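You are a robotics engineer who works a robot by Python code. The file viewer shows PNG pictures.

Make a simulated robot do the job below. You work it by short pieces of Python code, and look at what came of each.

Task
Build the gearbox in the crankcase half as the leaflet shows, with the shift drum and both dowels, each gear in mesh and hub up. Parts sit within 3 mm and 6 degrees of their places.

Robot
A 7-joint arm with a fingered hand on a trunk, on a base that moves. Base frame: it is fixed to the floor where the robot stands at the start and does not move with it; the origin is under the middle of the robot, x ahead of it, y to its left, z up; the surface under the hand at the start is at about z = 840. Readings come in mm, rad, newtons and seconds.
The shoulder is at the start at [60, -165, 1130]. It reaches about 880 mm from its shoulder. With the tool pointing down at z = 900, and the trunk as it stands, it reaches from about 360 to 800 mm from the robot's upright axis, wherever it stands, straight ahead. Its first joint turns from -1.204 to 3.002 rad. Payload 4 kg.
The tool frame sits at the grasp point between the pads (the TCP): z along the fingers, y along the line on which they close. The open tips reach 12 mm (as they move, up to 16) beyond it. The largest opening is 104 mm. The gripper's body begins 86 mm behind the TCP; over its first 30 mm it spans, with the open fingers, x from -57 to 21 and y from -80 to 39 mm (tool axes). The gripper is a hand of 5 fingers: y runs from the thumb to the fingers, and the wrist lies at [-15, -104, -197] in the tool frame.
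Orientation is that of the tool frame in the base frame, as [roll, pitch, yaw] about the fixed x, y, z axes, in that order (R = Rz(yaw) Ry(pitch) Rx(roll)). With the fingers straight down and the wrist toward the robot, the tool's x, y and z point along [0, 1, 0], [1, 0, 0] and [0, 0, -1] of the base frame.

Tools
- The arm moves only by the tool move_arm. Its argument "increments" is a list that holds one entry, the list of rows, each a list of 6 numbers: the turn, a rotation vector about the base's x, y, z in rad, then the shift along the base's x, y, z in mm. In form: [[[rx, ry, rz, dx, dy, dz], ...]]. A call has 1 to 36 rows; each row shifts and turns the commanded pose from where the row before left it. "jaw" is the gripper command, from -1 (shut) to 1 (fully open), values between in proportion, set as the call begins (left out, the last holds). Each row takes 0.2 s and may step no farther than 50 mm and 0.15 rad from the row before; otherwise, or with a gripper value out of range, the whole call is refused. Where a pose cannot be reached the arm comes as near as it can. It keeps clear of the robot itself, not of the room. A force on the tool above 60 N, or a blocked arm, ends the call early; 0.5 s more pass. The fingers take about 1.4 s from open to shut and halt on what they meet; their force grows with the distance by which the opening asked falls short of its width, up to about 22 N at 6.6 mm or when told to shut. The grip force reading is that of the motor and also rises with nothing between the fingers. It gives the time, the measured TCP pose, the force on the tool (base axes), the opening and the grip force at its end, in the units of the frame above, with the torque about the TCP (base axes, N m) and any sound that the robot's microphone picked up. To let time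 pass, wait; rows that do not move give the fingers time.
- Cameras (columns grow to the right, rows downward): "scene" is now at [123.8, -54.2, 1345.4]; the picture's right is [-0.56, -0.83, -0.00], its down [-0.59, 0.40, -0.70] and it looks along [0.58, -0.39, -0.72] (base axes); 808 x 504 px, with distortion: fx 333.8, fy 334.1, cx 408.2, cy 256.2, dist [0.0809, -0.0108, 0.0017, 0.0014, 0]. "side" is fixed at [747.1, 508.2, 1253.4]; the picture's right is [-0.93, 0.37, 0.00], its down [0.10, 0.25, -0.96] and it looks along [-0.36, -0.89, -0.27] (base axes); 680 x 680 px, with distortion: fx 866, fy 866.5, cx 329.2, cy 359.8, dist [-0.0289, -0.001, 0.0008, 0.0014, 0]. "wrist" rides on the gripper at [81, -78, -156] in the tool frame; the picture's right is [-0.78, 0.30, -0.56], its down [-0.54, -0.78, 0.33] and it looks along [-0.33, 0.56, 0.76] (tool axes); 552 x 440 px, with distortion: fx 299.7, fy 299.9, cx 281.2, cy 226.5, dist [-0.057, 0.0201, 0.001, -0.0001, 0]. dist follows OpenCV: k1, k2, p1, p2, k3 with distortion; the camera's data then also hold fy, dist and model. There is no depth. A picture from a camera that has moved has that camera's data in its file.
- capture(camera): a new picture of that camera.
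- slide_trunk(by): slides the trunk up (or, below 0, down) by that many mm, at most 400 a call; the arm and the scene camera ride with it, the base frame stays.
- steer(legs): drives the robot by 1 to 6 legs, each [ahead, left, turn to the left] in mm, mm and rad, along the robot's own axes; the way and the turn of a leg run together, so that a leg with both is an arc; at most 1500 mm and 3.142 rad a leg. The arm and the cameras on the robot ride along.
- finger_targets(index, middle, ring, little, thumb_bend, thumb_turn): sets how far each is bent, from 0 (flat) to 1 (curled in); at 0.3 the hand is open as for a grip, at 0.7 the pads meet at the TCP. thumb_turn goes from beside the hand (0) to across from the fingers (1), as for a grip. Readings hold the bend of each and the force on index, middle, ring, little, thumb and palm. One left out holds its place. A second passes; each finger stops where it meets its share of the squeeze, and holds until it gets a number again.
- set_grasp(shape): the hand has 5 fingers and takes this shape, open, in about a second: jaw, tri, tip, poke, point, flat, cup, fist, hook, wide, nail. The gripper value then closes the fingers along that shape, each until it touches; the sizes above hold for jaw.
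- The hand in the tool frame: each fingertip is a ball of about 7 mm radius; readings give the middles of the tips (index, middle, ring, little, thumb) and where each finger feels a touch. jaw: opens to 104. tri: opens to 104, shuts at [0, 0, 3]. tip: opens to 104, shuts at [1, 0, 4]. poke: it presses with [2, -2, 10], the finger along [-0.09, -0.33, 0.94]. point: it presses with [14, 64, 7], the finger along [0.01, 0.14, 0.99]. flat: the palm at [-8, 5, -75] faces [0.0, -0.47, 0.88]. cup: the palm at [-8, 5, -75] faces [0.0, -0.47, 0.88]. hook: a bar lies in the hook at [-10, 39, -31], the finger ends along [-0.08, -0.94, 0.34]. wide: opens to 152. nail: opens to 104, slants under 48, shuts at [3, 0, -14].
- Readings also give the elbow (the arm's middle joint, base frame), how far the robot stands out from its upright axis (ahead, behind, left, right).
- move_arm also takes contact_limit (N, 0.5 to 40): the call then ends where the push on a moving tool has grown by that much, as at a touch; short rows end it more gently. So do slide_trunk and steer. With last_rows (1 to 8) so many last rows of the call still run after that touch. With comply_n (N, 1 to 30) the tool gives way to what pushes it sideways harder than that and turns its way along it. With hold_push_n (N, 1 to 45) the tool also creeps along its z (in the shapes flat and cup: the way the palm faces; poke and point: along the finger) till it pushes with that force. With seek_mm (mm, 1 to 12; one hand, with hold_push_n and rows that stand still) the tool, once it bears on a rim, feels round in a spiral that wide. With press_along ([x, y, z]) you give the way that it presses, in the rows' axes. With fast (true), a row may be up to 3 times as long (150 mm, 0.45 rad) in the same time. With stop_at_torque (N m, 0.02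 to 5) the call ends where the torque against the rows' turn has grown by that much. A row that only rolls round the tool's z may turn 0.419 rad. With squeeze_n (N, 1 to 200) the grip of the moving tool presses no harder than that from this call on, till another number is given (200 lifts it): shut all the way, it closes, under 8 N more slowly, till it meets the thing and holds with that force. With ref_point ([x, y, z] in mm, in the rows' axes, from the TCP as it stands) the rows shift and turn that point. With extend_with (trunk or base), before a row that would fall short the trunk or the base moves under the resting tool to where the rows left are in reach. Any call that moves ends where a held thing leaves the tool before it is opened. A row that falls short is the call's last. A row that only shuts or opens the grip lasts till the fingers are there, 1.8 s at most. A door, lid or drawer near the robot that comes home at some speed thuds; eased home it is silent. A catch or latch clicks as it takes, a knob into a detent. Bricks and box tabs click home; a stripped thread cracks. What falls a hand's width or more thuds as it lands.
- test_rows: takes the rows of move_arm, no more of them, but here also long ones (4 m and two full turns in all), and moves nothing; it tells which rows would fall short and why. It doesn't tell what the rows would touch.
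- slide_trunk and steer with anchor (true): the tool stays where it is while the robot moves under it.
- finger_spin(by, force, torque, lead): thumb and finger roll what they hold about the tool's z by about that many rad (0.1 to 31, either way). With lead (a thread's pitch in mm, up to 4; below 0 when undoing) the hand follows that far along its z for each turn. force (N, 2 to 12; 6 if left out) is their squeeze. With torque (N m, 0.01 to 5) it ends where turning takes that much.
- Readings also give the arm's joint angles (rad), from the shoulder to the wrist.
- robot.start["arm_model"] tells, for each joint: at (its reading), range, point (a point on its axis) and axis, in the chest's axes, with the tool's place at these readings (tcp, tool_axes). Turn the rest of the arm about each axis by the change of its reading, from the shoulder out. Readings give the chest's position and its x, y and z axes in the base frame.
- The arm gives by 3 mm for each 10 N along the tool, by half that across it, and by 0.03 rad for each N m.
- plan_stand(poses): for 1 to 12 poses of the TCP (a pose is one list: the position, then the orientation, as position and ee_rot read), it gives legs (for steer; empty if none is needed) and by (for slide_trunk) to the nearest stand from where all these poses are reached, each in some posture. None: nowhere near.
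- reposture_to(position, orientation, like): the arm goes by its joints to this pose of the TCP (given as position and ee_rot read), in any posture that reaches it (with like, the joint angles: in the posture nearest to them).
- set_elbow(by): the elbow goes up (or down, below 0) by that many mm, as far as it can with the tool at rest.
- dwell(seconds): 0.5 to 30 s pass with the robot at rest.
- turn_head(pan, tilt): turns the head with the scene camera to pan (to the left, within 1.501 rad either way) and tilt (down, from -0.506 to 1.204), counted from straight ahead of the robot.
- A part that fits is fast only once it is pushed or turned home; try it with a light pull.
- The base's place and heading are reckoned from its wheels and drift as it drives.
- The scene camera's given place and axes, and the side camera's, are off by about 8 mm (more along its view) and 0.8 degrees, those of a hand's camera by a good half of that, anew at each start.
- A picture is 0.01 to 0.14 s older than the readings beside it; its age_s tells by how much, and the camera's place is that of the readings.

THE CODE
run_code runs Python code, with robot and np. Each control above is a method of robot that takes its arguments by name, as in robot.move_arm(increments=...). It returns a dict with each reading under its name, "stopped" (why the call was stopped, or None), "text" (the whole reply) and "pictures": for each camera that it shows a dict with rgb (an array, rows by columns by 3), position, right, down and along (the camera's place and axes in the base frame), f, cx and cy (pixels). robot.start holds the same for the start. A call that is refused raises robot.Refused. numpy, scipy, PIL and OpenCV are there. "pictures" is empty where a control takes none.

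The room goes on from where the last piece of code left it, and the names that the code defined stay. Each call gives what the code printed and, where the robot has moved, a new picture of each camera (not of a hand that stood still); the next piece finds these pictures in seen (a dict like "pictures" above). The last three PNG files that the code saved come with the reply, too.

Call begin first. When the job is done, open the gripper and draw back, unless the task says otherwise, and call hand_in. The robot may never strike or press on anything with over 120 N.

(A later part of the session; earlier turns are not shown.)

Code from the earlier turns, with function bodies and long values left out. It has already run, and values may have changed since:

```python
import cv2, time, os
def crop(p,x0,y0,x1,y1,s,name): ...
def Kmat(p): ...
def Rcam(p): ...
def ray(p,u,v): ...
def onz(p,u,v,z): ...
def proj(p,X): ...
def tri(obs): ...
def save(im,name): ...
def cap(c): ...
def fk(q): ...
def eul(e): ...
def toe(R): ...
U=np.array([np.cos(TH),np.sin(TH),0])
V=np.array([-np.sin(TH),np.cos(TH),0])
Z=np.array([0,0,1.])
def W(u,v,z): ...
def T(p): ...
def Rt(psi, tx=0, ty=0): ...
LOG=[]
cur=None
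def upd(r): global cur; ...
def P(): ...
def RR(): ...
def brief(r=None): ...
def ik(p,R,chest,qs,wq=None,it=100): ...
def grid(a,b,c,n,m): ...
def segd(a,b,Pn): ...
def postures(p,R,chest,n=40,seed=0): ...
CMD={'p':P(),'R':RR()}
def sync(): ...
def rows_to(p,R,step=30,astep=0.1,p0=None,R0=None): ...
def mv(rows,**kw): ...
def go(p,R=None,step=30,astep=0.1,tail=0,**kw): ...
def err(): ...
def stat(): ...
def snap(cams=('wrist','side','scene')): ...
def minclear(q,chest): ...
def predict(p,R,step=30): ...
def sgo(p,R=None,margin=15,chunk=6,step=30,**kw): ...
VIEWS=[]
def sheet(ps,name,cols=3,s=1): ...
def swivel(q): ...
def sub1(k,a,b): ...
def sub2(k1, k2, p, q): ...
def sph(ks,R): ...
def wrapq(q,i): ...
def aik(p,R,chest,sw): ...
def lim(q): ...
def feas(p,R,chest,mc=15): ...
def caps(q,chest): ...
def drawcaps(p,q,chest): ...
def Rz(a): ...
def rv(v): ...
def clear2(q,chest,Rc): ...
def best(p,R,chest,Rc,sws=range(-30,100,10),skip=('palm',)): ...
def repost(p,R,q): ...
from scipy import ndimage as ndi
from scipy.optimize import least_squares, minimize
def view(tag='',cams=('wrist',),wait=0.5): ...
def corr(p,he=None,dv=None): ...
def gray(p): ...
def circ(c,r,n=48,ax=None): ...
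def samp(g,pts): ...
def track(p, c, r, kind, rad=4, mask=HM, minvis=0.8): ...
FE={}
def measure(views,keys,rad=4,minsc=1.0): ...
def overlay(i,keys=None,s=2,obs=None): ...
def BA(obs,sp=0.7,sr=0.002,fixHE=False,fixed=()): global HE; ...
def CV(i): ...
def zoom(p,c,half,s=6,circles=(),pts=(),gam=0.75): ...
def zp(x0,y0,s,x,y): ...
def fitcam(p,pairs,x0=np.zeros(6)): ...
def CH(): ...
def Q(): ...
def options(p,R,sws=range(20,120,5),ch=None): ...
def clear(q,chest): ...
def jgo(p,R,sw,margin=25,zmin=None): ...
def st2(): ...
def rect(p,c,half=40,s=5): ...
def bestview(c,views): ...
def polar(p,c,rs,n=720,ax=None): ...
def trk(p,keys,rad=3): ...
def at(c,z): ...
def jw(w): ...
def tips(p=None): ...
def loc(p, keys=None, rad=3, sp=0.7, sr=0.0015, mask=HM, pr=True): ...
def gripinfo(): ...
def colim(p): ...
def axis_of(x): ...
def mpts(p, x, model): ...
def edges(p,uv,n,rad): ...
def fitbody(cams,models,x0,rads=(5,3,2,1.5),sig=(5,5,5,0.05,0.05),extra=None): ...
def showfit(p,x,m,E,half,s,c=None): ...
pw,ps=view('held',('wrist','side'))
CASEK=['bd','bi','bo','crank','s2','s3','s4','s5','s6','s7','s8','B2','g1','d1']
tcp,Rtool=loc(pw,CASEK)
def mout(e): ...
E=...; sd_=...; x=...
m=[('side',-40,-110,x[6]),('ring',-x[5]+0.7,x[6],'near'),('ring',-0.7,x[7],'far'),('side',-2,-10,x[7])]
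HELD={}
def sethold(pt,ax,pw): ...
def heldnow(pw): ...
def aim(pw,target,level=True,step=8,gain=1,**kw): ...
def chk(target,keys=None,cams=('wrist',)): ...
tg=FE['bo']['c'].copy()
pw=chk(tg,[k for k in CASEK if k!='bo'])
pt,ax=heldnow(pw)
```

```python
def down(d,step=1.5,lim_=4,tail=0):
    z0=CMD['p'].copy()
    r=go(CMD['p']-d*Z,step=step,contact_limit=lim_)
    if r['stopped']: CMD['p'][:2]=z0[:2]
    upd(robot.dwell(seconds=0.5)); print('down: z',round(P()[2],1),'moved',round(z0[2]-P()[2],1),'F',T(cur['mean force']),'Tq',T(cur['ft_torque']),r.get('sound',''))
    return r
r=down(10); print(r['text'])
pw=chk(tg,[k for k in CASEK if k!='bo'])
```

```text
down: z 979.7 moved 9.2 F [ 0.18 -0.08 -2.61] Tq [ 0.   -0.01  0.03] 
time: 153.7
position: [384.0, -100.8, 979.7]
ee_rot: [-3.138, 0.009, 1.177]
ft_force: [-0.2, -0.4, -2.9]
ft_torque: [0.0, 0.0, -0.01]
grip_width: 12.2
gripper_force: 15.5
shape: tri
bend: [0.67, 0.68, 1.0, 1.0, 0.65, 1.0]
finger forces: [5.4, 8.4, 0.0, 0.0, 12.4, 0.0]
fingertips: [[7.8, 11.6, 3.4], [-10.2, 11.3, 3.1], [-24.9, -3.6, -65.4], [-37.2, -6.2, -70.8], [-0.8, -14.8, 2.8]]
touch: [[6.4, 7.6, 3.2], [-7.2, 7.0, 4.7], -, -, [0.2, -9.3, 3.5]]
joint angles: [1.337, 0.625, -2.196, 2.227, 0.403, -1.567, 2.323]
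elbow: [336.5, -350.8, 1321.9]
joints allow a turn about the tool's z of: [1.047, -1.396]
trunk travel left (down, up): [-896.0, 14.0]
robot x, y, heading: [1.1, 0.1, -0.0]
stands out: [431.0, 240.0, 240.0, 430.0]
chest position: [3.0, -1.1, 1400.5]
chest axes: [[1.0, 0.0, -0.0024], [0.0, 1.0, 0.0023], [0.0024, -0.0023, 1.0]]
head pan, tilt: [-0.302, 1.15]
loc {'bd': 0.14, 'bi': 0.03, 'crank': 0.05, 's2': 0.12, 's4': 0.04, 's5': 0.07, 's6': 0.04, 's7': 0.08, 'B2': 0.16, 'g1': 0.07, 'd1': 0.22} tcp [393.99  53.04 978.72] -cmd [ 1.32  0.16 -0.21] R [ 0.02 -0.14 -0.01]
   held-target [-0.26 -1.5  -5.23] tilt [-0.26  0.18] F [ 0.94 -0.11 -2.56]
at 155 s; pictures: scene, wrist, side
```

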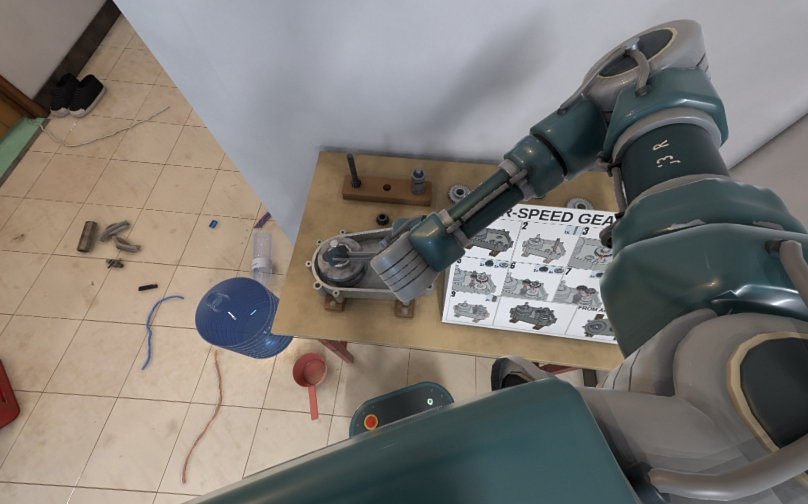

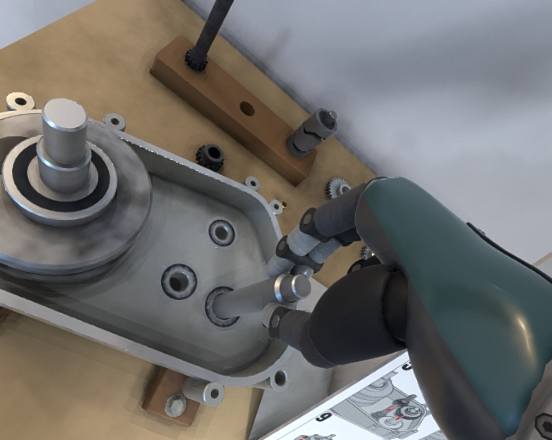

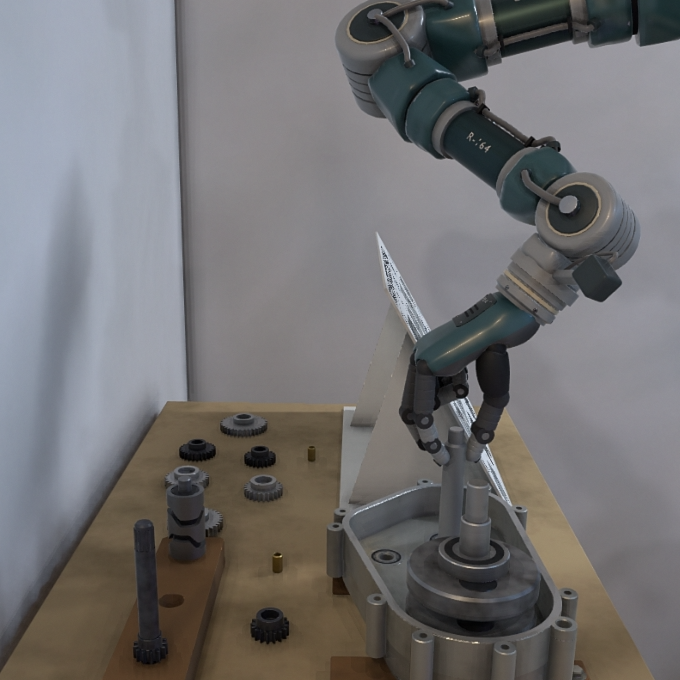

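```python
go(CMD['p']+1.2*V)
r=down(22,lim_=4)
pw=chk(tg,[k for k in CASEK if k!='bo']); gripinfo()
```

```text
STOPPED: stopped in row 9: the force on the tool changed by as much as was asked; the commanded pose now lies on the row's line, as far along as the tool got
down: z 968.0 moved 10.9 F [ 0.4  -1.37 -4.38] Tq [-0.03 -0.04  0.01] 
loc {'bd': 0.17, 'bi': 0.07, 'crank': 0.03, 's2': 0.09, 's4': 0.09, 's5': 0.01, 's6': 0.11, 's7': 0.08, 'B2': 0.12, 'g1': 0.02, 'd1': 0.44} tcp [393.56  54.95 968.28] -cmd [0.88 0.87 0.28] R [ 0.06 -0.14  0.05]
   held-target [ -0.77   0.42 -15.66] tilt [-0.21  0.17] F [ 0.74 -0.98 -5.12]
w 11.6 gf 14.8 ff [6.9, 9.8, 0.0, 0.1, 12.7, 0.1] tips [[9.2, 12.6, 3.4], [-7.3, 10.9, 2.0], [0.4, -14.8, 2.9]] touch [[5.6, 7.8, 3.4], [-4.5, 8.2, 6.6], None, None, [0.5, -9.5, 3.1]] F [ 0.74 -0.98 -5.12]
at 159 s; pictures: scene, wrist, side
```

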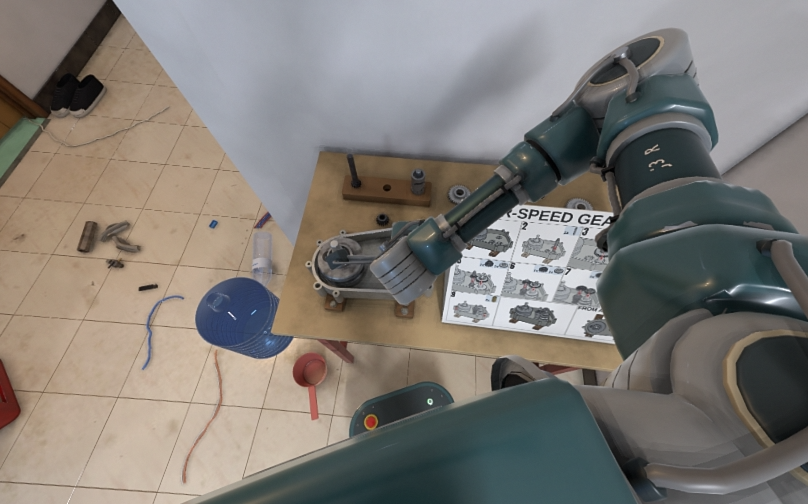

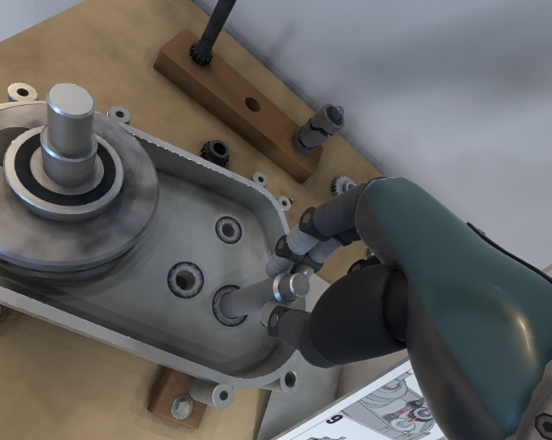

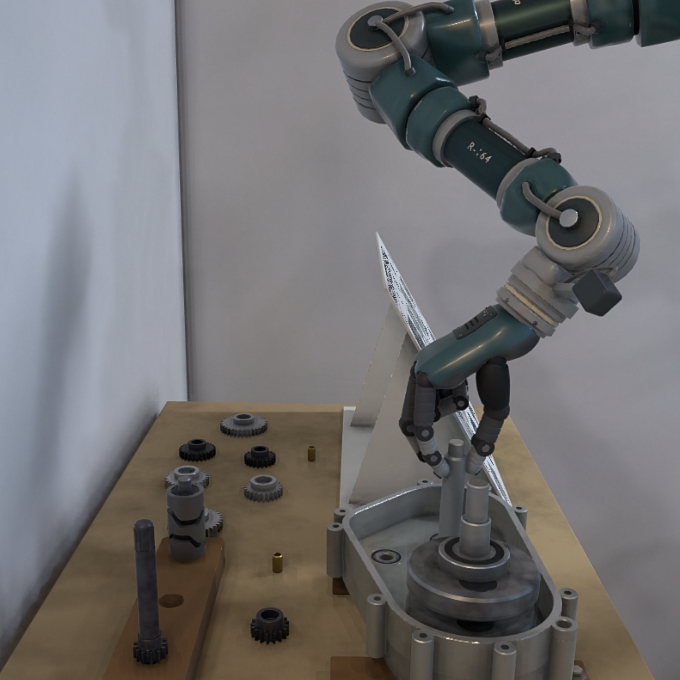

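```python
go(CMD['p']-0.5*V+0.3*U)
r=down(6,step=0.7,lim_=10)
pw=chk(tg,[k for k in CASEK if k!='bo']); gripinfo()
```

```text
down: z 963.8 moved 4.2 F [ 0.63 -1.98  1.87] Tq [-0.03 -0.05  0.  ] 
loc {'bd': 0.06, 'bi': 0.06, 'crank': 0.01, 's2': 0.16, 's4': 0.08, 's5': 0.06, 's6': 0.08, 's7': 0.04, 'B2': 0.14, 'g1': 0.03} tcp [394.02  54.5  963.03] -cmd [1.05 0.92 1.03] R [ 0.11 -0.12  0.09]
   held-target [ -0.35   0.05 -20.92] tilt [-0.19  0.12] F [ 0.52 -0.68 -0.8 ]
w 11.5 gf 14.4 ff [5.8, 8.0, 0.0, 0.0, 12.7, 0.1] tips [[7.9, 12.9, 4.1], [-10.1, 10.4, 2.6], [0.8, -15.4, 3.5]] touch [[5.7, 9.4, 4.7], [-6.3, 6.9, 6.3], None, None, [1.5, -9.3, 3.0]] F [ 0.52 -0.68 -0.8 ]
at 162 s; pictures: scene, wrist, side
```

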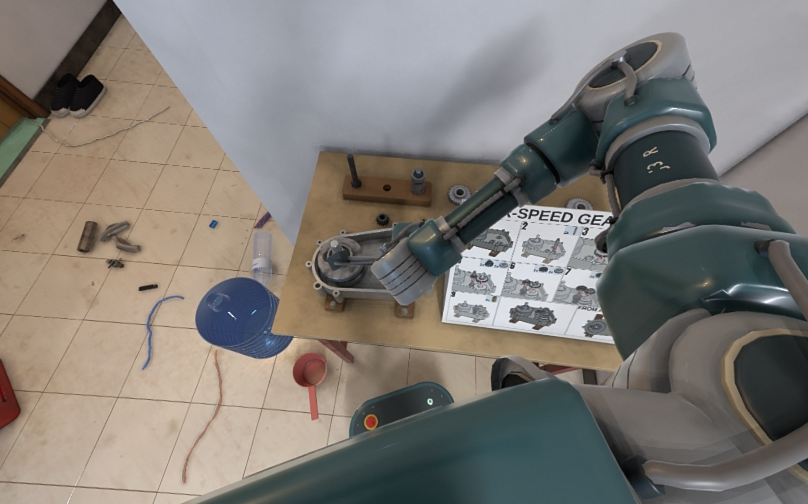

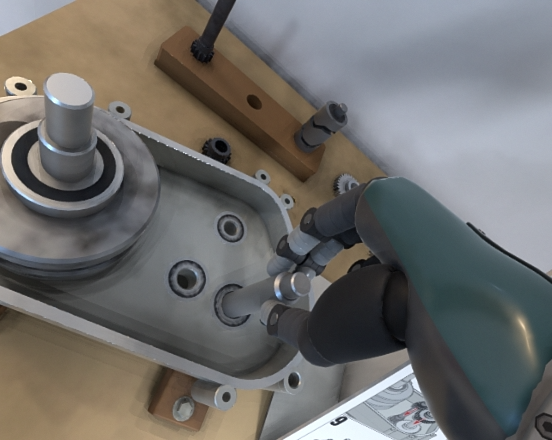

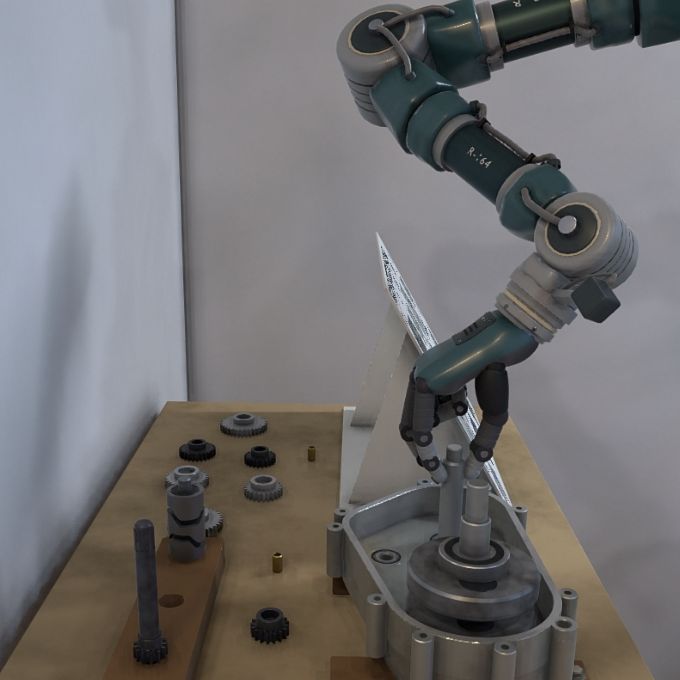

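```python
def topfit(pw,ps,c0,r=7.05,h=10,sig=(3,3,5,0.002,0.002)):
    m=[('ring',-0.7,r,'far'),('side',-2,-h,r)]
    x,sd_,E=fitbody([CV(pw),CV(ps)],[m,m],np.r_[c0,0,0],rads=(4,2.5,1.5),sig=sig); return x,sd_,E,m
ps=view('chk',('side',),0)
x,sd_,E,m=topfit(pw,ps,tg+93*Z); print(T(x[:3]),sd_)
r=down(3,step=0.5,lim_=8)
pw,ps=chk(tg,[k for k in CASEK if k!='bo'],('wrist','side')); gripinfo()
x,sd_,E,m=topfit(pw,ps,tg+93*Z); print(T(x[:3]),sd_)
sheet([showfit(CV(pw),x,m,E[0],40,8),showfit(CV(ps),x,m,E[1],40,8)],'a.png',cols=2)
```

```text
[392.77  56.36 983.32] [0.13 0.24 0.24 0.   0.  ]
down: z 961.3 moved 0.7 F [ 1.89 -2.42  3.48] Tq [ 0.   -0.06  0.  ] 
loc {'bd': 0.11, 'bi': 0.05, 'crank': 0.04, 's2': 0.04, 's4': 0.1, 's5': 0.17, 's6': 0.03, 's7': 0.06, 'B2': 0.1, 'g1': 0.0} tcp [394.22  54.27 961.64] -cmd [1.24 0.69 2.64] R [ 0.01 -0.26  0.01]
   held-target [  0.08  -0.33 -22.3 ] tilt [-0.33  0.21] F [ 1.69 -2.02  3.17]
w 12.3 gf 14.9 ff [6.3, 11.6, 0.1, 0.1, 13.2, 0.1] tips [[9.1, 11.8, 4.5], [-9.3, 9.8, 3.0], [-0.3, -14.9, 3.6]] touch [[6.2, 7.9, 4.3], [-4.8, 7.1, 6.7], None, None, [1.2, -9.7, 3.3]] F [ 1.69 -2.02  3.17]
[392.69  56.49 982.59] [0.13 0.24 0.24 0.   0.  ]
at 165 s; pictures: scene, wrist, side, a.png
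```

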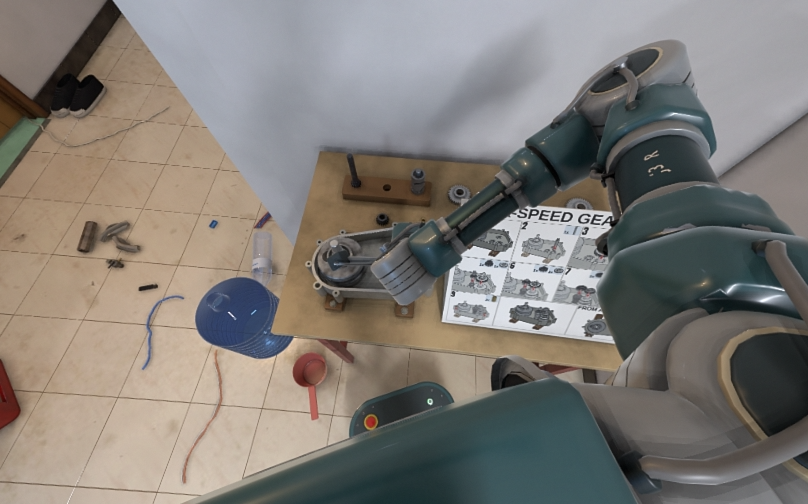

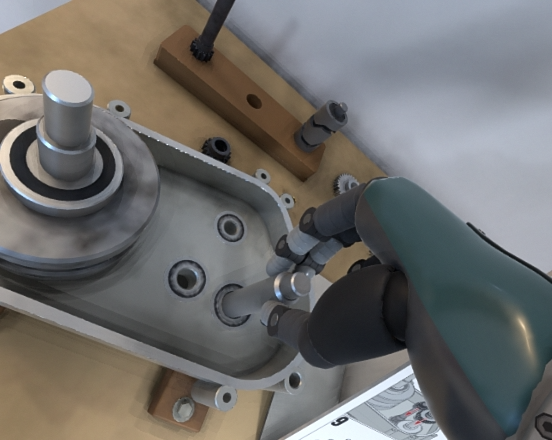

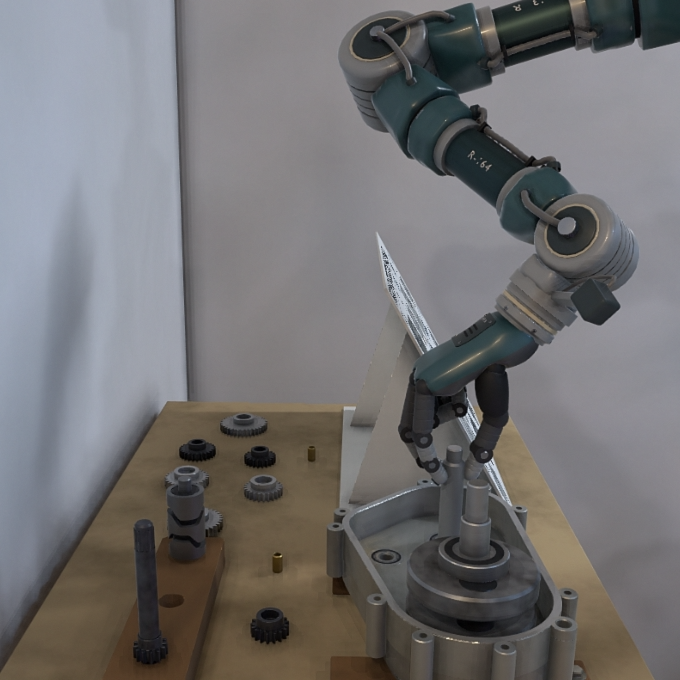

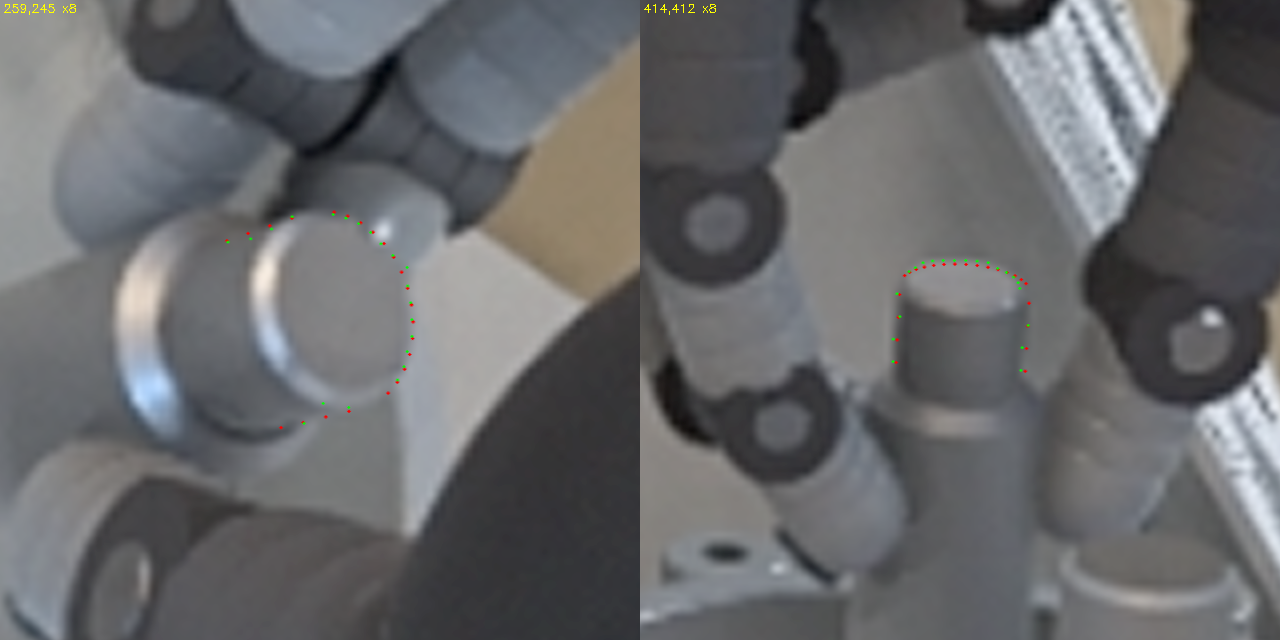

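```python
go(CMD['p']-2.0*V+1.0*U+1*Z,step=1,tail=3); print(T(cur['mean force']))
pw,ps=chk(tg,[k for k in CASEK if k!='bo'],('wrist','side'))
x,sd_,E,m=topfit(pw,ps,tg+92*Z); print(T(x[:3]))
r=down(3,step=0.5,lim_=8)
pw,ps=chk(tg,[k for k in CASEK if k!='bo'],('wrist','side')); gripinfo()
x,sd_,E,m=topfit(pw,ps,tg+91*Z); print(T(x[:3]))
```

```text
[ 0.31 -0.48  1.07]
loc {'bd': 0.04, 'bi': 0.07, 'crank': 0.05, 's2': 0.1, 's4': 0.11, 's5': 0.17, 's6': 0.06, 's7': 0.01, 'B2': 0.04, 'g1': 0.07} tcp [394.89  53.66 961.55] -cmd [0.91 2.08 1.55] R [ 0.13 -0.16  0.02]
   held-target [  0.6   -0.76 -22.4 ] tilt [-0.24  0.1 ] F [0.45 0.01 0.59]
[393.71  54.9  982.36]
down: z 961.1 moved -1.1 F [ 0.09 -0.02  5.95] Tq [ 0.01 -0.04  0.01] 
loc {'bd': 0.05, 'bi': 0.04, 'crank': 0.04, 's2': 0.07, 's4': 0.02, 's5': 0.13, 's6': 0.15, 's7': 0.06, 'B2': 0.1, 'g1': 0.05} tcp [395.22  53.19 960.96] -cmd [1.24 1.61 3.96] R [ 0.19 -0.25  0.03]
   held-target [  1.07  -1.13 -22.98] tilt [-0.32  0.04] F [0.33 0.04 5.95]
w 13.1 gf 14.5 ff [5.7, 8.8, 0.1, 0.0, 13.8, 0.1] tips [[7.8, 11.6, 3.2], [-9.9, 9.8, 2.6], [-1.3, -15.4, 2.6]] touch [[5.9, 7.9, 3.8], [-6.3, 7.4, 5.1], None, None, [-0.2, -10.1, 2.9]] F [0.33 0.04 5.95]
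[393.69  54.18 982.18]
at 169 s; pictures: scene, wrist, side
```

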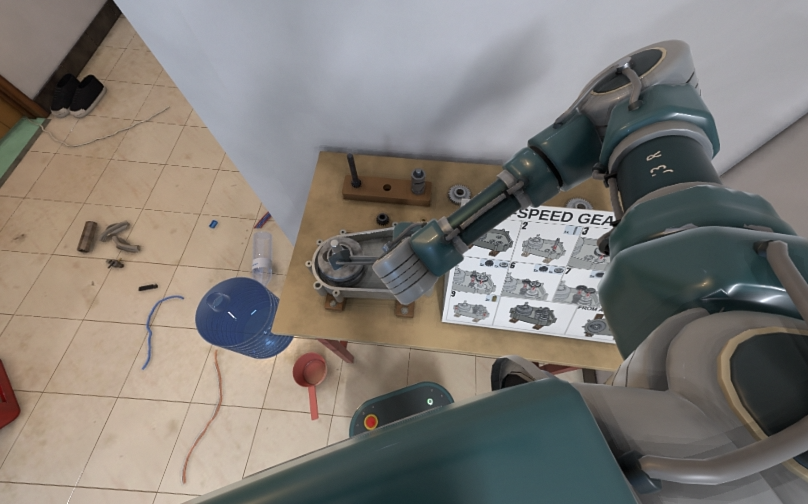

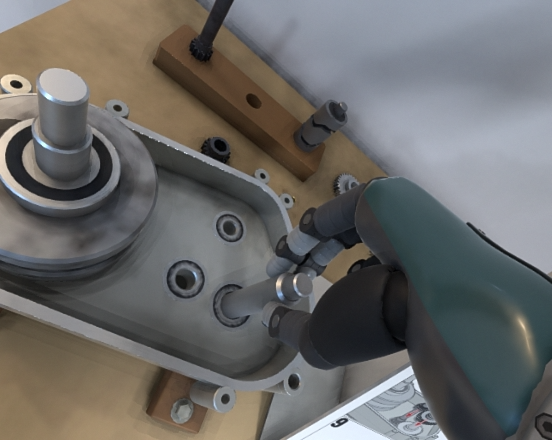

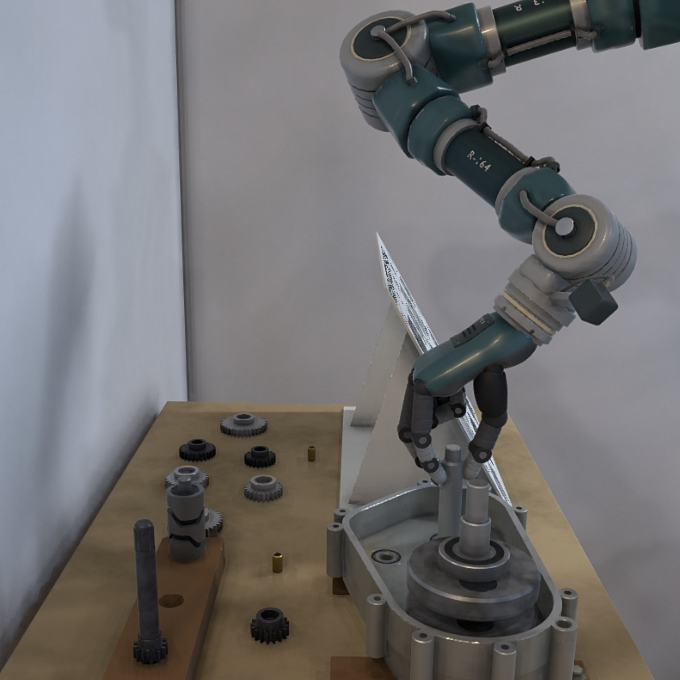

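```python
go(CMD['p']+2.5*Z,step=1,tail=2); print(T(cur['mean force']))
mv([[0.]*6],jaw=jw(40)); mv([[0.]*6]*2); gripinfo()
go(CMD['p']+50*Z,step=12)
pw,ps=view('after',('wrist','side')); loc(pw,[k for k in CASEK if k!='bo'])
x,sd_,E,m=topfit(pw,ps,tg+91.5*Z); print(T(x[:3])); OUTTOP=x[:3].copy()
sheet([showfit(CV(pw),x,m,E[0],40,8),showfit(CV(ps),x,m,E[1],40,8)],'a.png',cols=2)
CASEK=[k for k in CASEK if k!='bo']
for psi in (-45,-60,-75,-90):
    for cz in (1350,1400):
        print(psi,cz,[o[:3] for o in options(at(FE['gF']['c'],853),Rt(psi),range(20,70,10),np.array([4,-4,cz]))])
```

```text
[-0.22  0.82  2.03]
w 39.8 gf 0.0 ff [0.1, 0.0, 0.0, 0.0, 0.0, 0.0] tips [[8.7, 26.7, 4.0], [-8.7, 26.3, 3.6], [-0.8, -27.7, 2.1]] touch None F [-0.    0.18 -0.15]
loc {'bd': 0.08, 'bi': 0.09, 'crank': 0.12, 's2': 0.09, 's4': 0.07, 's5': 0.06, 's6': 0.05, 's7': 0.03, 'B2': 0.12, 'g1': 0.14, 'd1': 0.21} tcp [ 394.73   52.78 1009.65] -cmd [0.75 1.2  0.15] R [ 0.13 -0.16  0.05]
[393.51  54.45 982.68]
-45 1350 [(40, np.float64(0.13), (14, 'fore')), (50, np.float64(0.49), (5, 'fore')), (60, np.float64(0.95), (-4, 'fore'))]
-45 1400 [(30, np.float64(0.1), (21, 'fore')), (40, np.float64(0.37), (15, 'fore')), (50, np.float64(0.69), (8, 'fore')), (60, np.float64(1.05), (-1, 'fore'))]
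-60 1350 [(40, np.float64(0.13), (28, 'fore')), (50, np.float64(0.45), (19, 'fore')), (60, np.float64(0.83), (8, 'fore'))]
-60 1400 [(30, np.float64(0.08), (36, 'fore')), (40, np.float64(0.33), (29, 'fore')), (50, np.float64(0.62), (21, 'fore')), (60, np.float64(0.93), (12, 'fore'))]
-75 1350 [(40, np.float64(0.15), (42, 'cam')), (50, np.float64(0.43), (33, 'fore')), (60, np.float64(0.77), (22, 'fore'))]
-75 1400 [(30, np.float64(0.09), (42, 'cam')), (40, np.float64(0.33), (42, 'cam')), (50, np.float64(0.59), (35, 'fore')), (60, np.float64(0.81), (26, 'fore'))]
-90 1350 [(40, np.float64(0.19), (18, 'cam')), (50, np.float64(0.45), (18, 'cam')), (60, np.float64(0.69), (18, 'cam'))]
-90 1400 [(30, np.float64(0.12), (18, 'cam')), (40, np.float64(0.34), (18, 'cam')), (50, np.float64(0.58), (18, 'cam')), (60, np.float64(0.73), (18, 'cam'))]
at 174 s; pictures: scene, wrist, side, a.png
```

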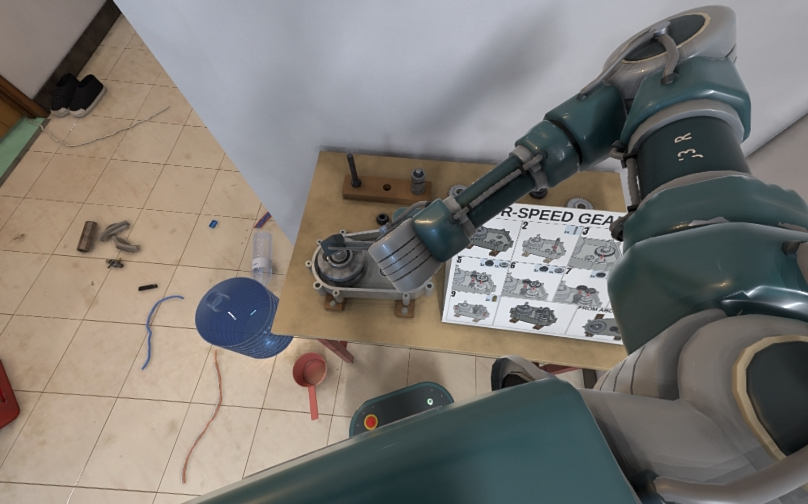

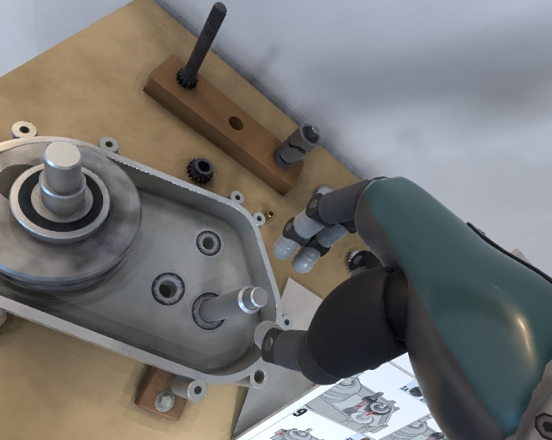

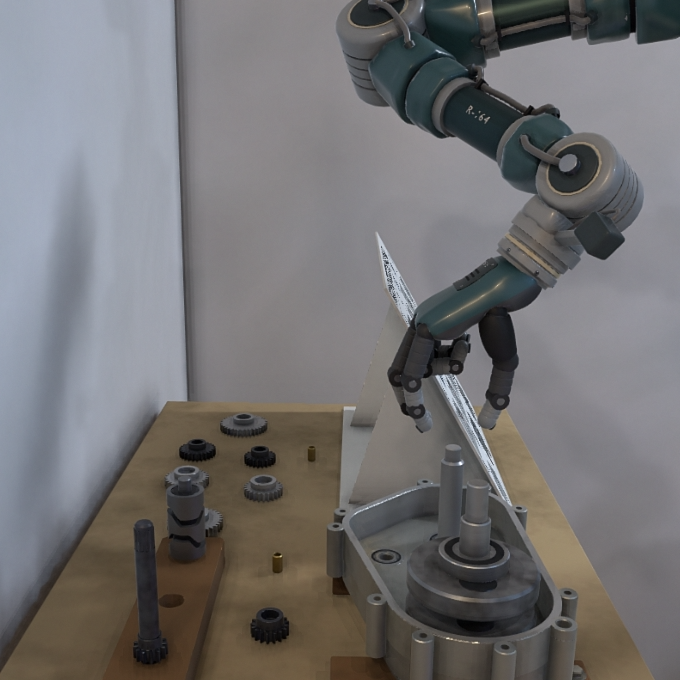

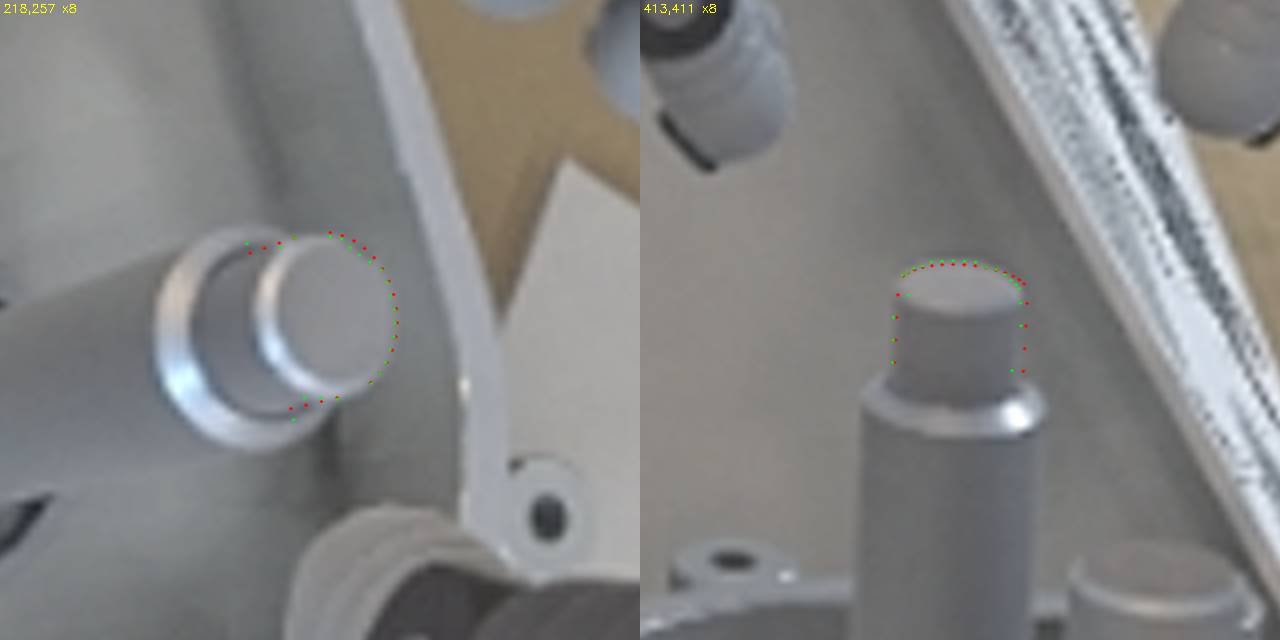

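```python
def elbow_up(minlim=0.06):
    # raise the elbow as far as the joint limits allow with some margin
    o=[x for x in options(P(),RR(),range(20,int(swivel(Q())),2)) if x[1]>=minlim]
    if not o: return
    dz=fk(o[0][3])[2][3][2]-fk(Q())[2][3][2]
    if dz>4:
        upd(robot.set_elbow(by=float(dz)))
        if cur['stopped']: print('elbow:',cur['stopped'])
def behind(p,psi):
    # from anywhere high over the case or rack to a hover behind the leaflet
    u,v,z=T(p)
    if T(P())[0]<520 or T(P())[1]>0:
        if sgo(at(P(),1090)) is None: return
        if sgo(W(600,60,1100),Rt(-20)) is None: return
    if sgo(W(610,max(v,-120),1080),Rt(max(psi,-70))) is None: return
    if sgo(W(max(u,590),v,1020),Rt(psi)) is None: return
    elbow_up(); st2()
    if sgo(W(u,v,950),Rt(psi)) is None: return
    elbow_up(); st2()
    if sgo(W(u,v,z),Rt(psi),step=20) is None: return
    elbow_up(); st2(); return True
gF=FE['gF']['c']
behind(at(gF,890),-75); mv([[0.]*6],jaw=jw(84))
pw,ps=view('pre',('wrist','side')); loc(pw,['gD','gE','gF','d2','gB','gC']); gripinfo()
sheet([zoom(CV(pw),gF,90,4,[(gF,9.9),(gF-8*Z,33.2)],tips()),zoom(CV(ps),gF+20*Z,90,4,[(gF,9.9)],tips())],'a.png',cols=2)
```

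```text
uvz [ 628.58 -366.45 1020.2 ] sw 60 q [ 1.61  1.27 -2.24  1.45  1.01 -1.22  2.17] lim 0.32 (39, 'cam') fore (142, 122) cz 1415.0 F [-0.38  0.39  0.2 ] None
uvz [ 625.95 -365.59  949.  ] sw 48 q [ 1.49  1.14 -2.35  1.31  1.06 -1.04  2.27] lim 0.21 (39, 'cam') fore (100, 122) cz 1407.8 F [-0.12 -0.48 -0.1 ] None
uvz [ 627.49 -366.68  890.7 ] sw 36 q [ 1.39  0.99 -2.46  1.16  1.16 -0.88  2.34] lim 0.1 (37, 'cam') fore (72, 121) cz 1401.3 F [-1.05 -0.33 -0.6 ] None
loc {'gD': 0.02} tcp [ 625.73 -366.01  890.49] -cmd [0.04 0.76 0.49] R [0.16 0.1  0.22]
w 84.0 gf 0.1 ff [0.1, 0.0, 0.1, 0.1, 0.0, 0.1] tips [[8.9, 49.4, 4.0], [-9.2, 48.2, 4.5], [-0.4, -50.0, 3.5]] touch None F [0.02 0.25 0.08]
at 191 s; pictures: scene, wrist, side, a.png
```

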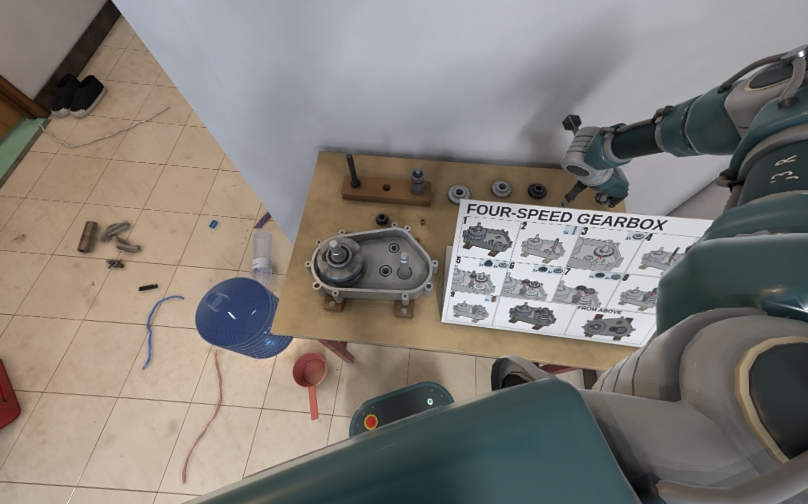

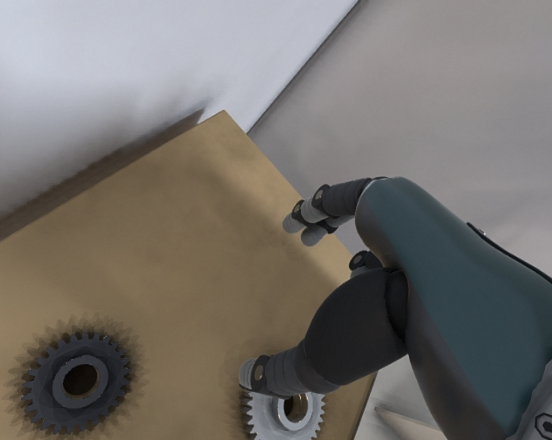

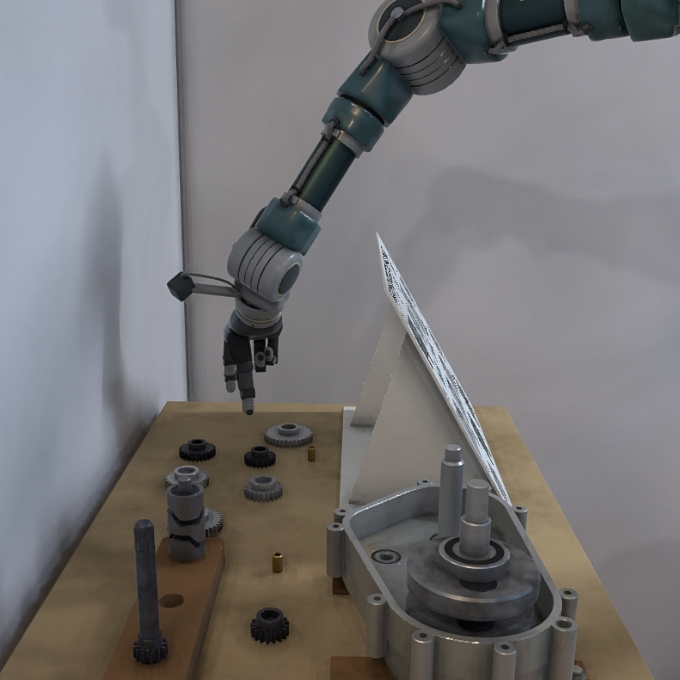

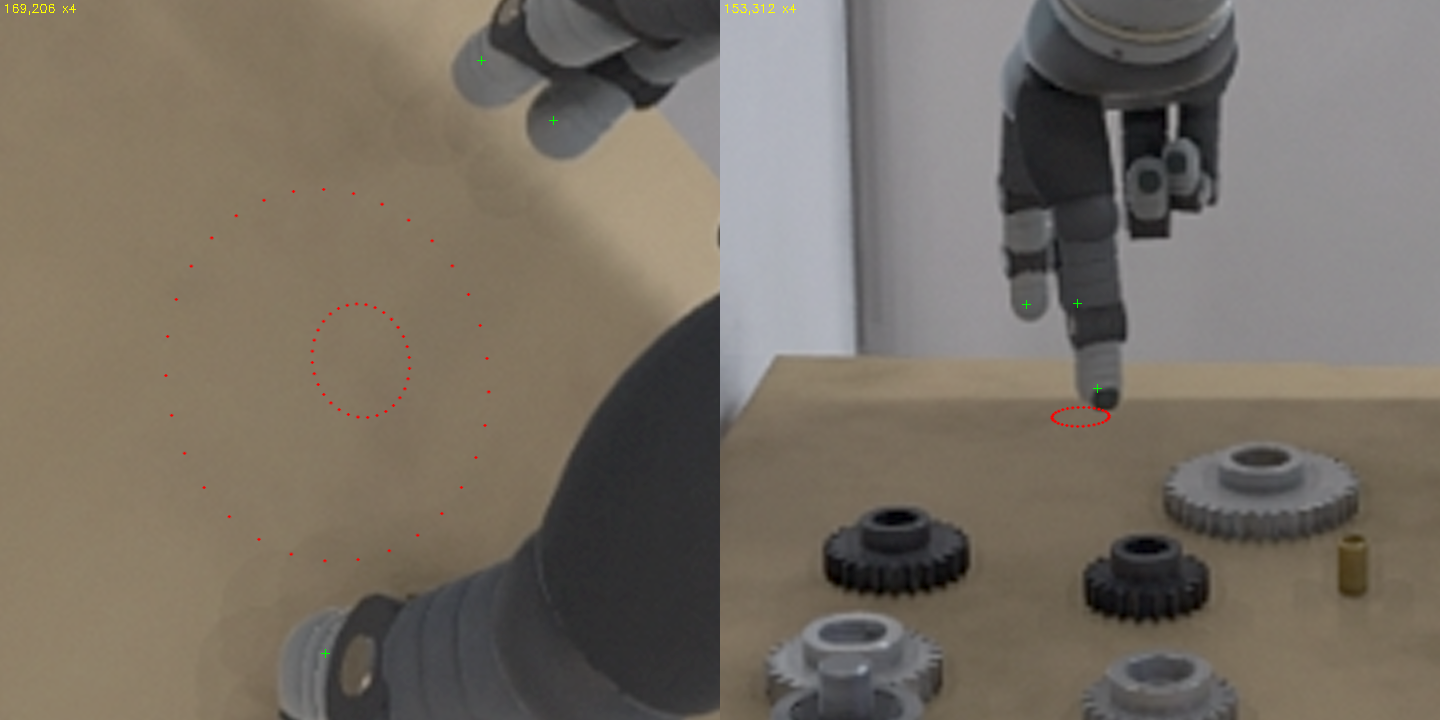

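```python
for s in LOG:
    if s['time']>173:
        print(s['time'],T(s['position']).round(),T(s['ft_force']),max(s['finger forces']),s['stopped'],[k for k in s if k not in robot.start and k not in('mean force',)],[l for l in s['text'].split('\n') if 'sound' in l or 'hear' in l])
prev=[p for p in VIEWS if p['cam']=='side'][-2]
d=np.abs(prev['rgb'].astype(int)-ps['rgb'].astype(int)).max(2)
sheet([prev['rgb'],np.clip(d*4,0,255).astype(np.uint8)[...,None].repeat(3,2)],'a.png',cols=2)
print(T(onz(CV(ps),*zp(153,312,4,1261-720,456),858.7)))
```

```text
173.7 [ 396.   53. 1010.] [0.42 0.28 0.  ] 0.1 None ["joints allow a turn about the tool's z of"] []
174.2 [ 395.   53. 1009.] [-0.21  0.24  0.3 ] 0.1 None [] []
175.3 [ 396.   53. 1090.] [ 0.65 -0.27 -0.6 ] 0.1 None ["joints allow a turn about the tool's z of"] []
177.0 [ 572.   59. 1098.] [ 0.06 -0.41  0.5 ] 0.2 None ["joints allow a turn about the tool's z of"] []
177.7 [ 601.   61. 1100.] [-0.19 -0.84  0.3 ] 0.1 None ["joints allow a turn about the tool's z of"] []
179.5 [ 608.  -60. 1087.] [-0.59 -0.14  0.7 ] 0.1 None ["joints allow a turn about the tool's z of"] []
181.2 [ 613. -119. 1079.] [-0.07 -0.35 -0.1 ] 0.1 None ["joints allow a turn about the tool's z of"] []
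183.0 [ 621. -283. 1040.] [-0.54 -0.01 -0.7 ] 0.1 None ["joints allow a turn about the tool's z of"] []
184.1 [ 627. -368. 1019.] [-0.11  0.28 -0.2 ] 0.1 None ["joints allow a turn about the tool's z of"] []
185.0 [ 629. -366. 1020.] [-0.38  0.39  0.2 ] 0.0 None [] []
186.2 [ 626. -366.  949.] [0.4 0.6 0.5] 0.1 None ["joints allow a turn about the tool's z of"] []
187.1 [ 626. -366.  949.] [-0.12 -0.48 -0.1 ] 0.0 None [] []
188.1 [ 628. -367.  890.] [-0.34 -1.01  0.  ] 0.2 None ["joints allow a turn about the tool's z of"] []
189.6 [ 627. -367.  891.] [-1.05 -0.33 -0.6 ] 0.1 None [] []
190.5 [ 628. -366.  890.] [ 0.01 -0.54  0.3 ] 0.1 None ["joints allow a turn about the tool's z of"] []
191.0 [ 628. -366.  890.] [-0.12 -0.48  0.3 ] 0.1 None [] []
[ 560.74 -329.5   858.7 ]
at 191 s; pictures: a.png
```

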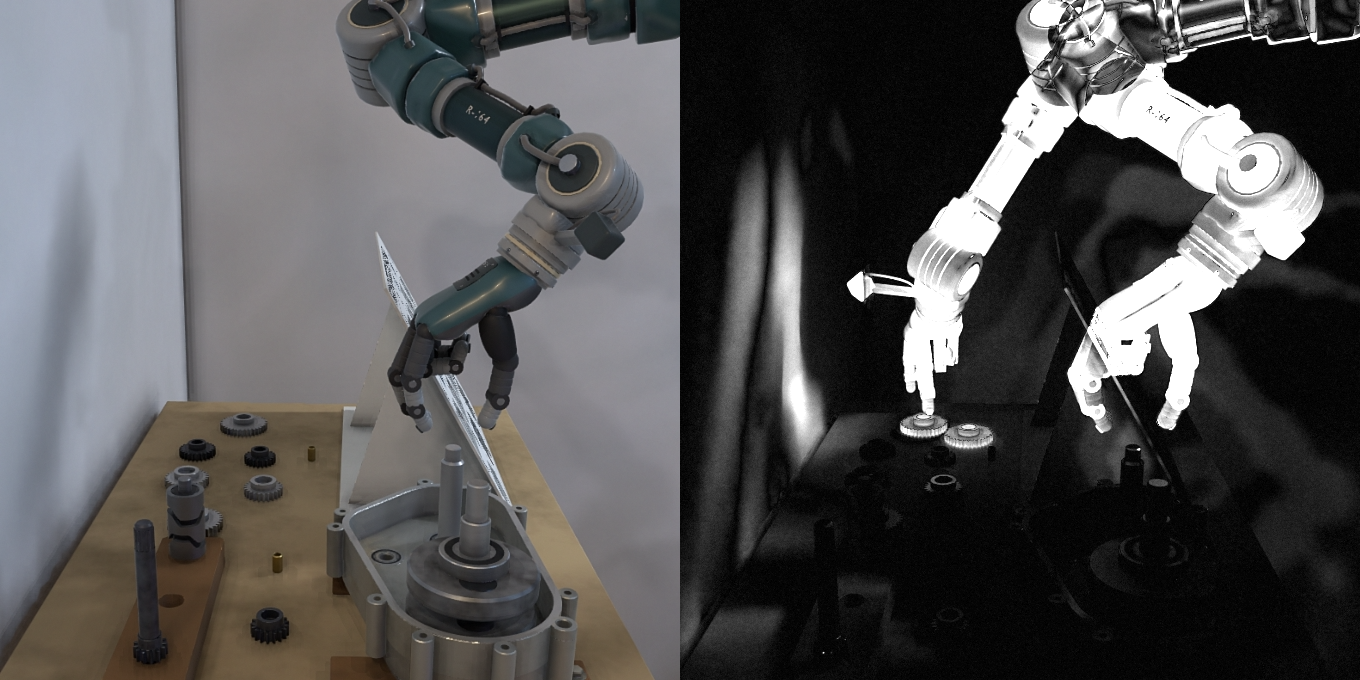

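```python
FE['gF']['c']=W(560.7,-329.5,858.7); gF=FE['gF']['c']
for psi in (-90,-100,-110,-120,-130):
    for z in (950,853):
        print(psi,z,[(o[0],float(o[1]),o[2],round(o[3][6],2)) for o in options(at(gF,z),Rt(psi),range(30,70,10))], clear(options(at(gF,z),Rt(psi),[50])[0][3],CH()) if options(at(gF,z),Rt(psi),[50]) else '')
```

```text
-90 950 [(50, 0.14, (44, 'w6'), np.float64(2.62)), (60, 0.45, (45, 'w6'), np.float64(2.56))] {'upper': (239, 315), 'fore': (68, 164), 'w6': (44, 141), 'wrist': (59, 164), 'cam': (163, 83), 'palm': (62, 164)}
-90 853 [(40, 0.22, (25, 'fore'), np.float64(2.67)), (50, 0.39, (18, 'fore'), np.float64(2.61)), (60, 0.45, (9, 'fore'), np.float64(2.55))] {'upper': (161, 309), 'fore': (18, 164), 'w6': (52, 141), 'wrist': (70, 164), 'cam': (175, 83), 'palm': (46, 164)}
-100 950 [(50, 0.18, (62, 'w6'), np.float64(2.68)), (60, 0.36, (62, 'w6'), np.float64(2.64))] {'upper': (234, 308), 'fore': (82, 146), 'w6': (62, 124), 'wrist': (71, 146), 'cam': (178, 70), 'palm': (68, 158)}
-100 853 [(30, 0.01, (43, 'fore'), np.float64(2.72)), (40, 0.23, (37, 'fore'), np.float64(2.7)), (50, 0.34, (29, 'fore'), np.float64(2.66)), (60, 0.39, (20, 'fore'), np.float64(2.62))] {'upper': (155, 302), 'fore': (29, 146), 'w6': (68, 124), 'wrist': (81, 146), 'cam': (189, 70), 'palm': (43, 158)}
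-110 950 [(50, 0.21, (60, 'cam'), np.float64(2.74)), (60, 0.29, (60, 'cam'), np.float64(2.71))] {'upper': (229, 302), 'fore': (95, 128), 'w6': (80, 106), 'wrist': (82, 128), 'cam': (190, 60), 'palm': (73, 151)}
-110 853 [(30, 0.03, (41, 'palm'), np.float64(2.72)), (40, 0.25, (41, 'palm'), np.float64(2.72)), (50, 0.3, (39, 'fore'), np.float64(2.7)), (60, 0.33, (30, 'fore'), np.float64(2.67))] {'upper': (149, 298), 'fore': (39, 128), 'w6': (86, 107), 'wrist': (92, 128), 'cam': (201, 60), 'palm': (41, 151)}
-120 950 [(50, 0.2, (54, 'cam'), np.float64(2.8)), (60, 0.22, (54, 'cam'), np.float64(2.79))] {'upper': (223, 297), 'fore': (106, 110), 'w6': (99, 90), 'wrist': (93, 110), 'cam': (200, 54), 'palm': (72, 144)}
-120 853 [(30, 0.06, (39, 'palm'), np.float64(2.73)), (40, 0.26, (39, 'palm'), np.float64(2.74)), (50, 0.26, (39, 'palm'), np.float64(2.74)), (60, 0.28, (38, 'fore'), np.float64(2.72))] {'upper': (142, 294), 'fore': (47, 110), 'w6': (103, 91), 'wrist': (102, 110), 'cam': (210, 53), 'palm': (39, 144)}
-130 950 [(40, 0.03, (50, 'cam'), np.float64(2.85)), (50, 0.14, (50, 'cam'), np.float64(2.86)), (60, 0.15, (50, 'cam'), np.float64(2.86))] {'upper': (217, 293), 'fore': (115, 94), 'w6': (117, 76), 'wrist': (103, 94), 'cam': (206, 50), 'palm': (70, 138)}
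-130 853 [(30, 0.1, (38, 'palm'), np.float64(2.75)), (40, 0.24, (38, 'palm'), np.float64(2.77)), (50, 0.23, (38, 'palm'), np.float64(2.77)), (60, 0.23, (38, 'palm'), np.float64(2.77))] {'upper': (135, 291), 'fore': (52, 94), 'w6': (121, 77), 'wrist': (112, 94), 'cam': (216, 50), 'palm': (38, 138)}
at 191 s; pictures: none, as the robot has not moved
```

```python
TABLEK=['gA','gB','gC','gD','gE','gF','g1','d1','d2']
def relook(k,rad=4,others=None,minvis=0.6):
    pw=view('look'); loc(pw,others if others is not None else [j for j in TABLEK if j!=k])
    t=track(CV(pw),FE[k]['c'],FE[k]['r'],'hole',rad,mask=None,minvis=minvis)
    c=onz(CV(pw),*t[0],FE[k]['c'][2]); print(k,'seen at',T(c),'shift',T(c-FE[k]['c']),'scale',round(t[1],2),'score',round(t[2],1)); return pw,c,t
sgo(at(P(),930)); sgo(at(gF,930),Rt(-110),jaw=jw(80)); elbow_up(); st2()
sgo(at(gF,885),step=15); elbow_up(); st2()
pw,c,t=relook('gF',8)
save(zoom(CV(pw),c,110,4,[(c,9.9),(c-8*Z,33.2)],tips()),'a.png')
```

```text
uvz [ 562.23 -328.55  930.5 ] sw 43 q [ 1.49  1.01 -2.44  1.31  1.45 -1.23  2.75] lim 0.13 (56, 'cam') fore (91, 124) cz 1411.9 F [-0.06 -0.89  0.1 ] None
uvz [ 562.61 -327.64  886.1 ] sw 38 q [ 1.39  0.93 -2.45  1.2   1.5  -1.15  2.74] lim 0.12 (57, 'cam') fore (69, 125) cz 1402.7 F [ 0.28 -0.42  0.3 ] None
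loc {'gD': 0.05, 'd2': 0.06} tcp [ 560.96 -328.74  886.28] -cmd [0.26 0.76 1.28] R [-0.16  0.01  0.48]
gF seen at [ 560.98 -328.96  858.7 ] shift [0.28 0.54 0.  ] scale 1.04 score 6.1
at 198 s; pictures: scene, wrist, side, a.png
```

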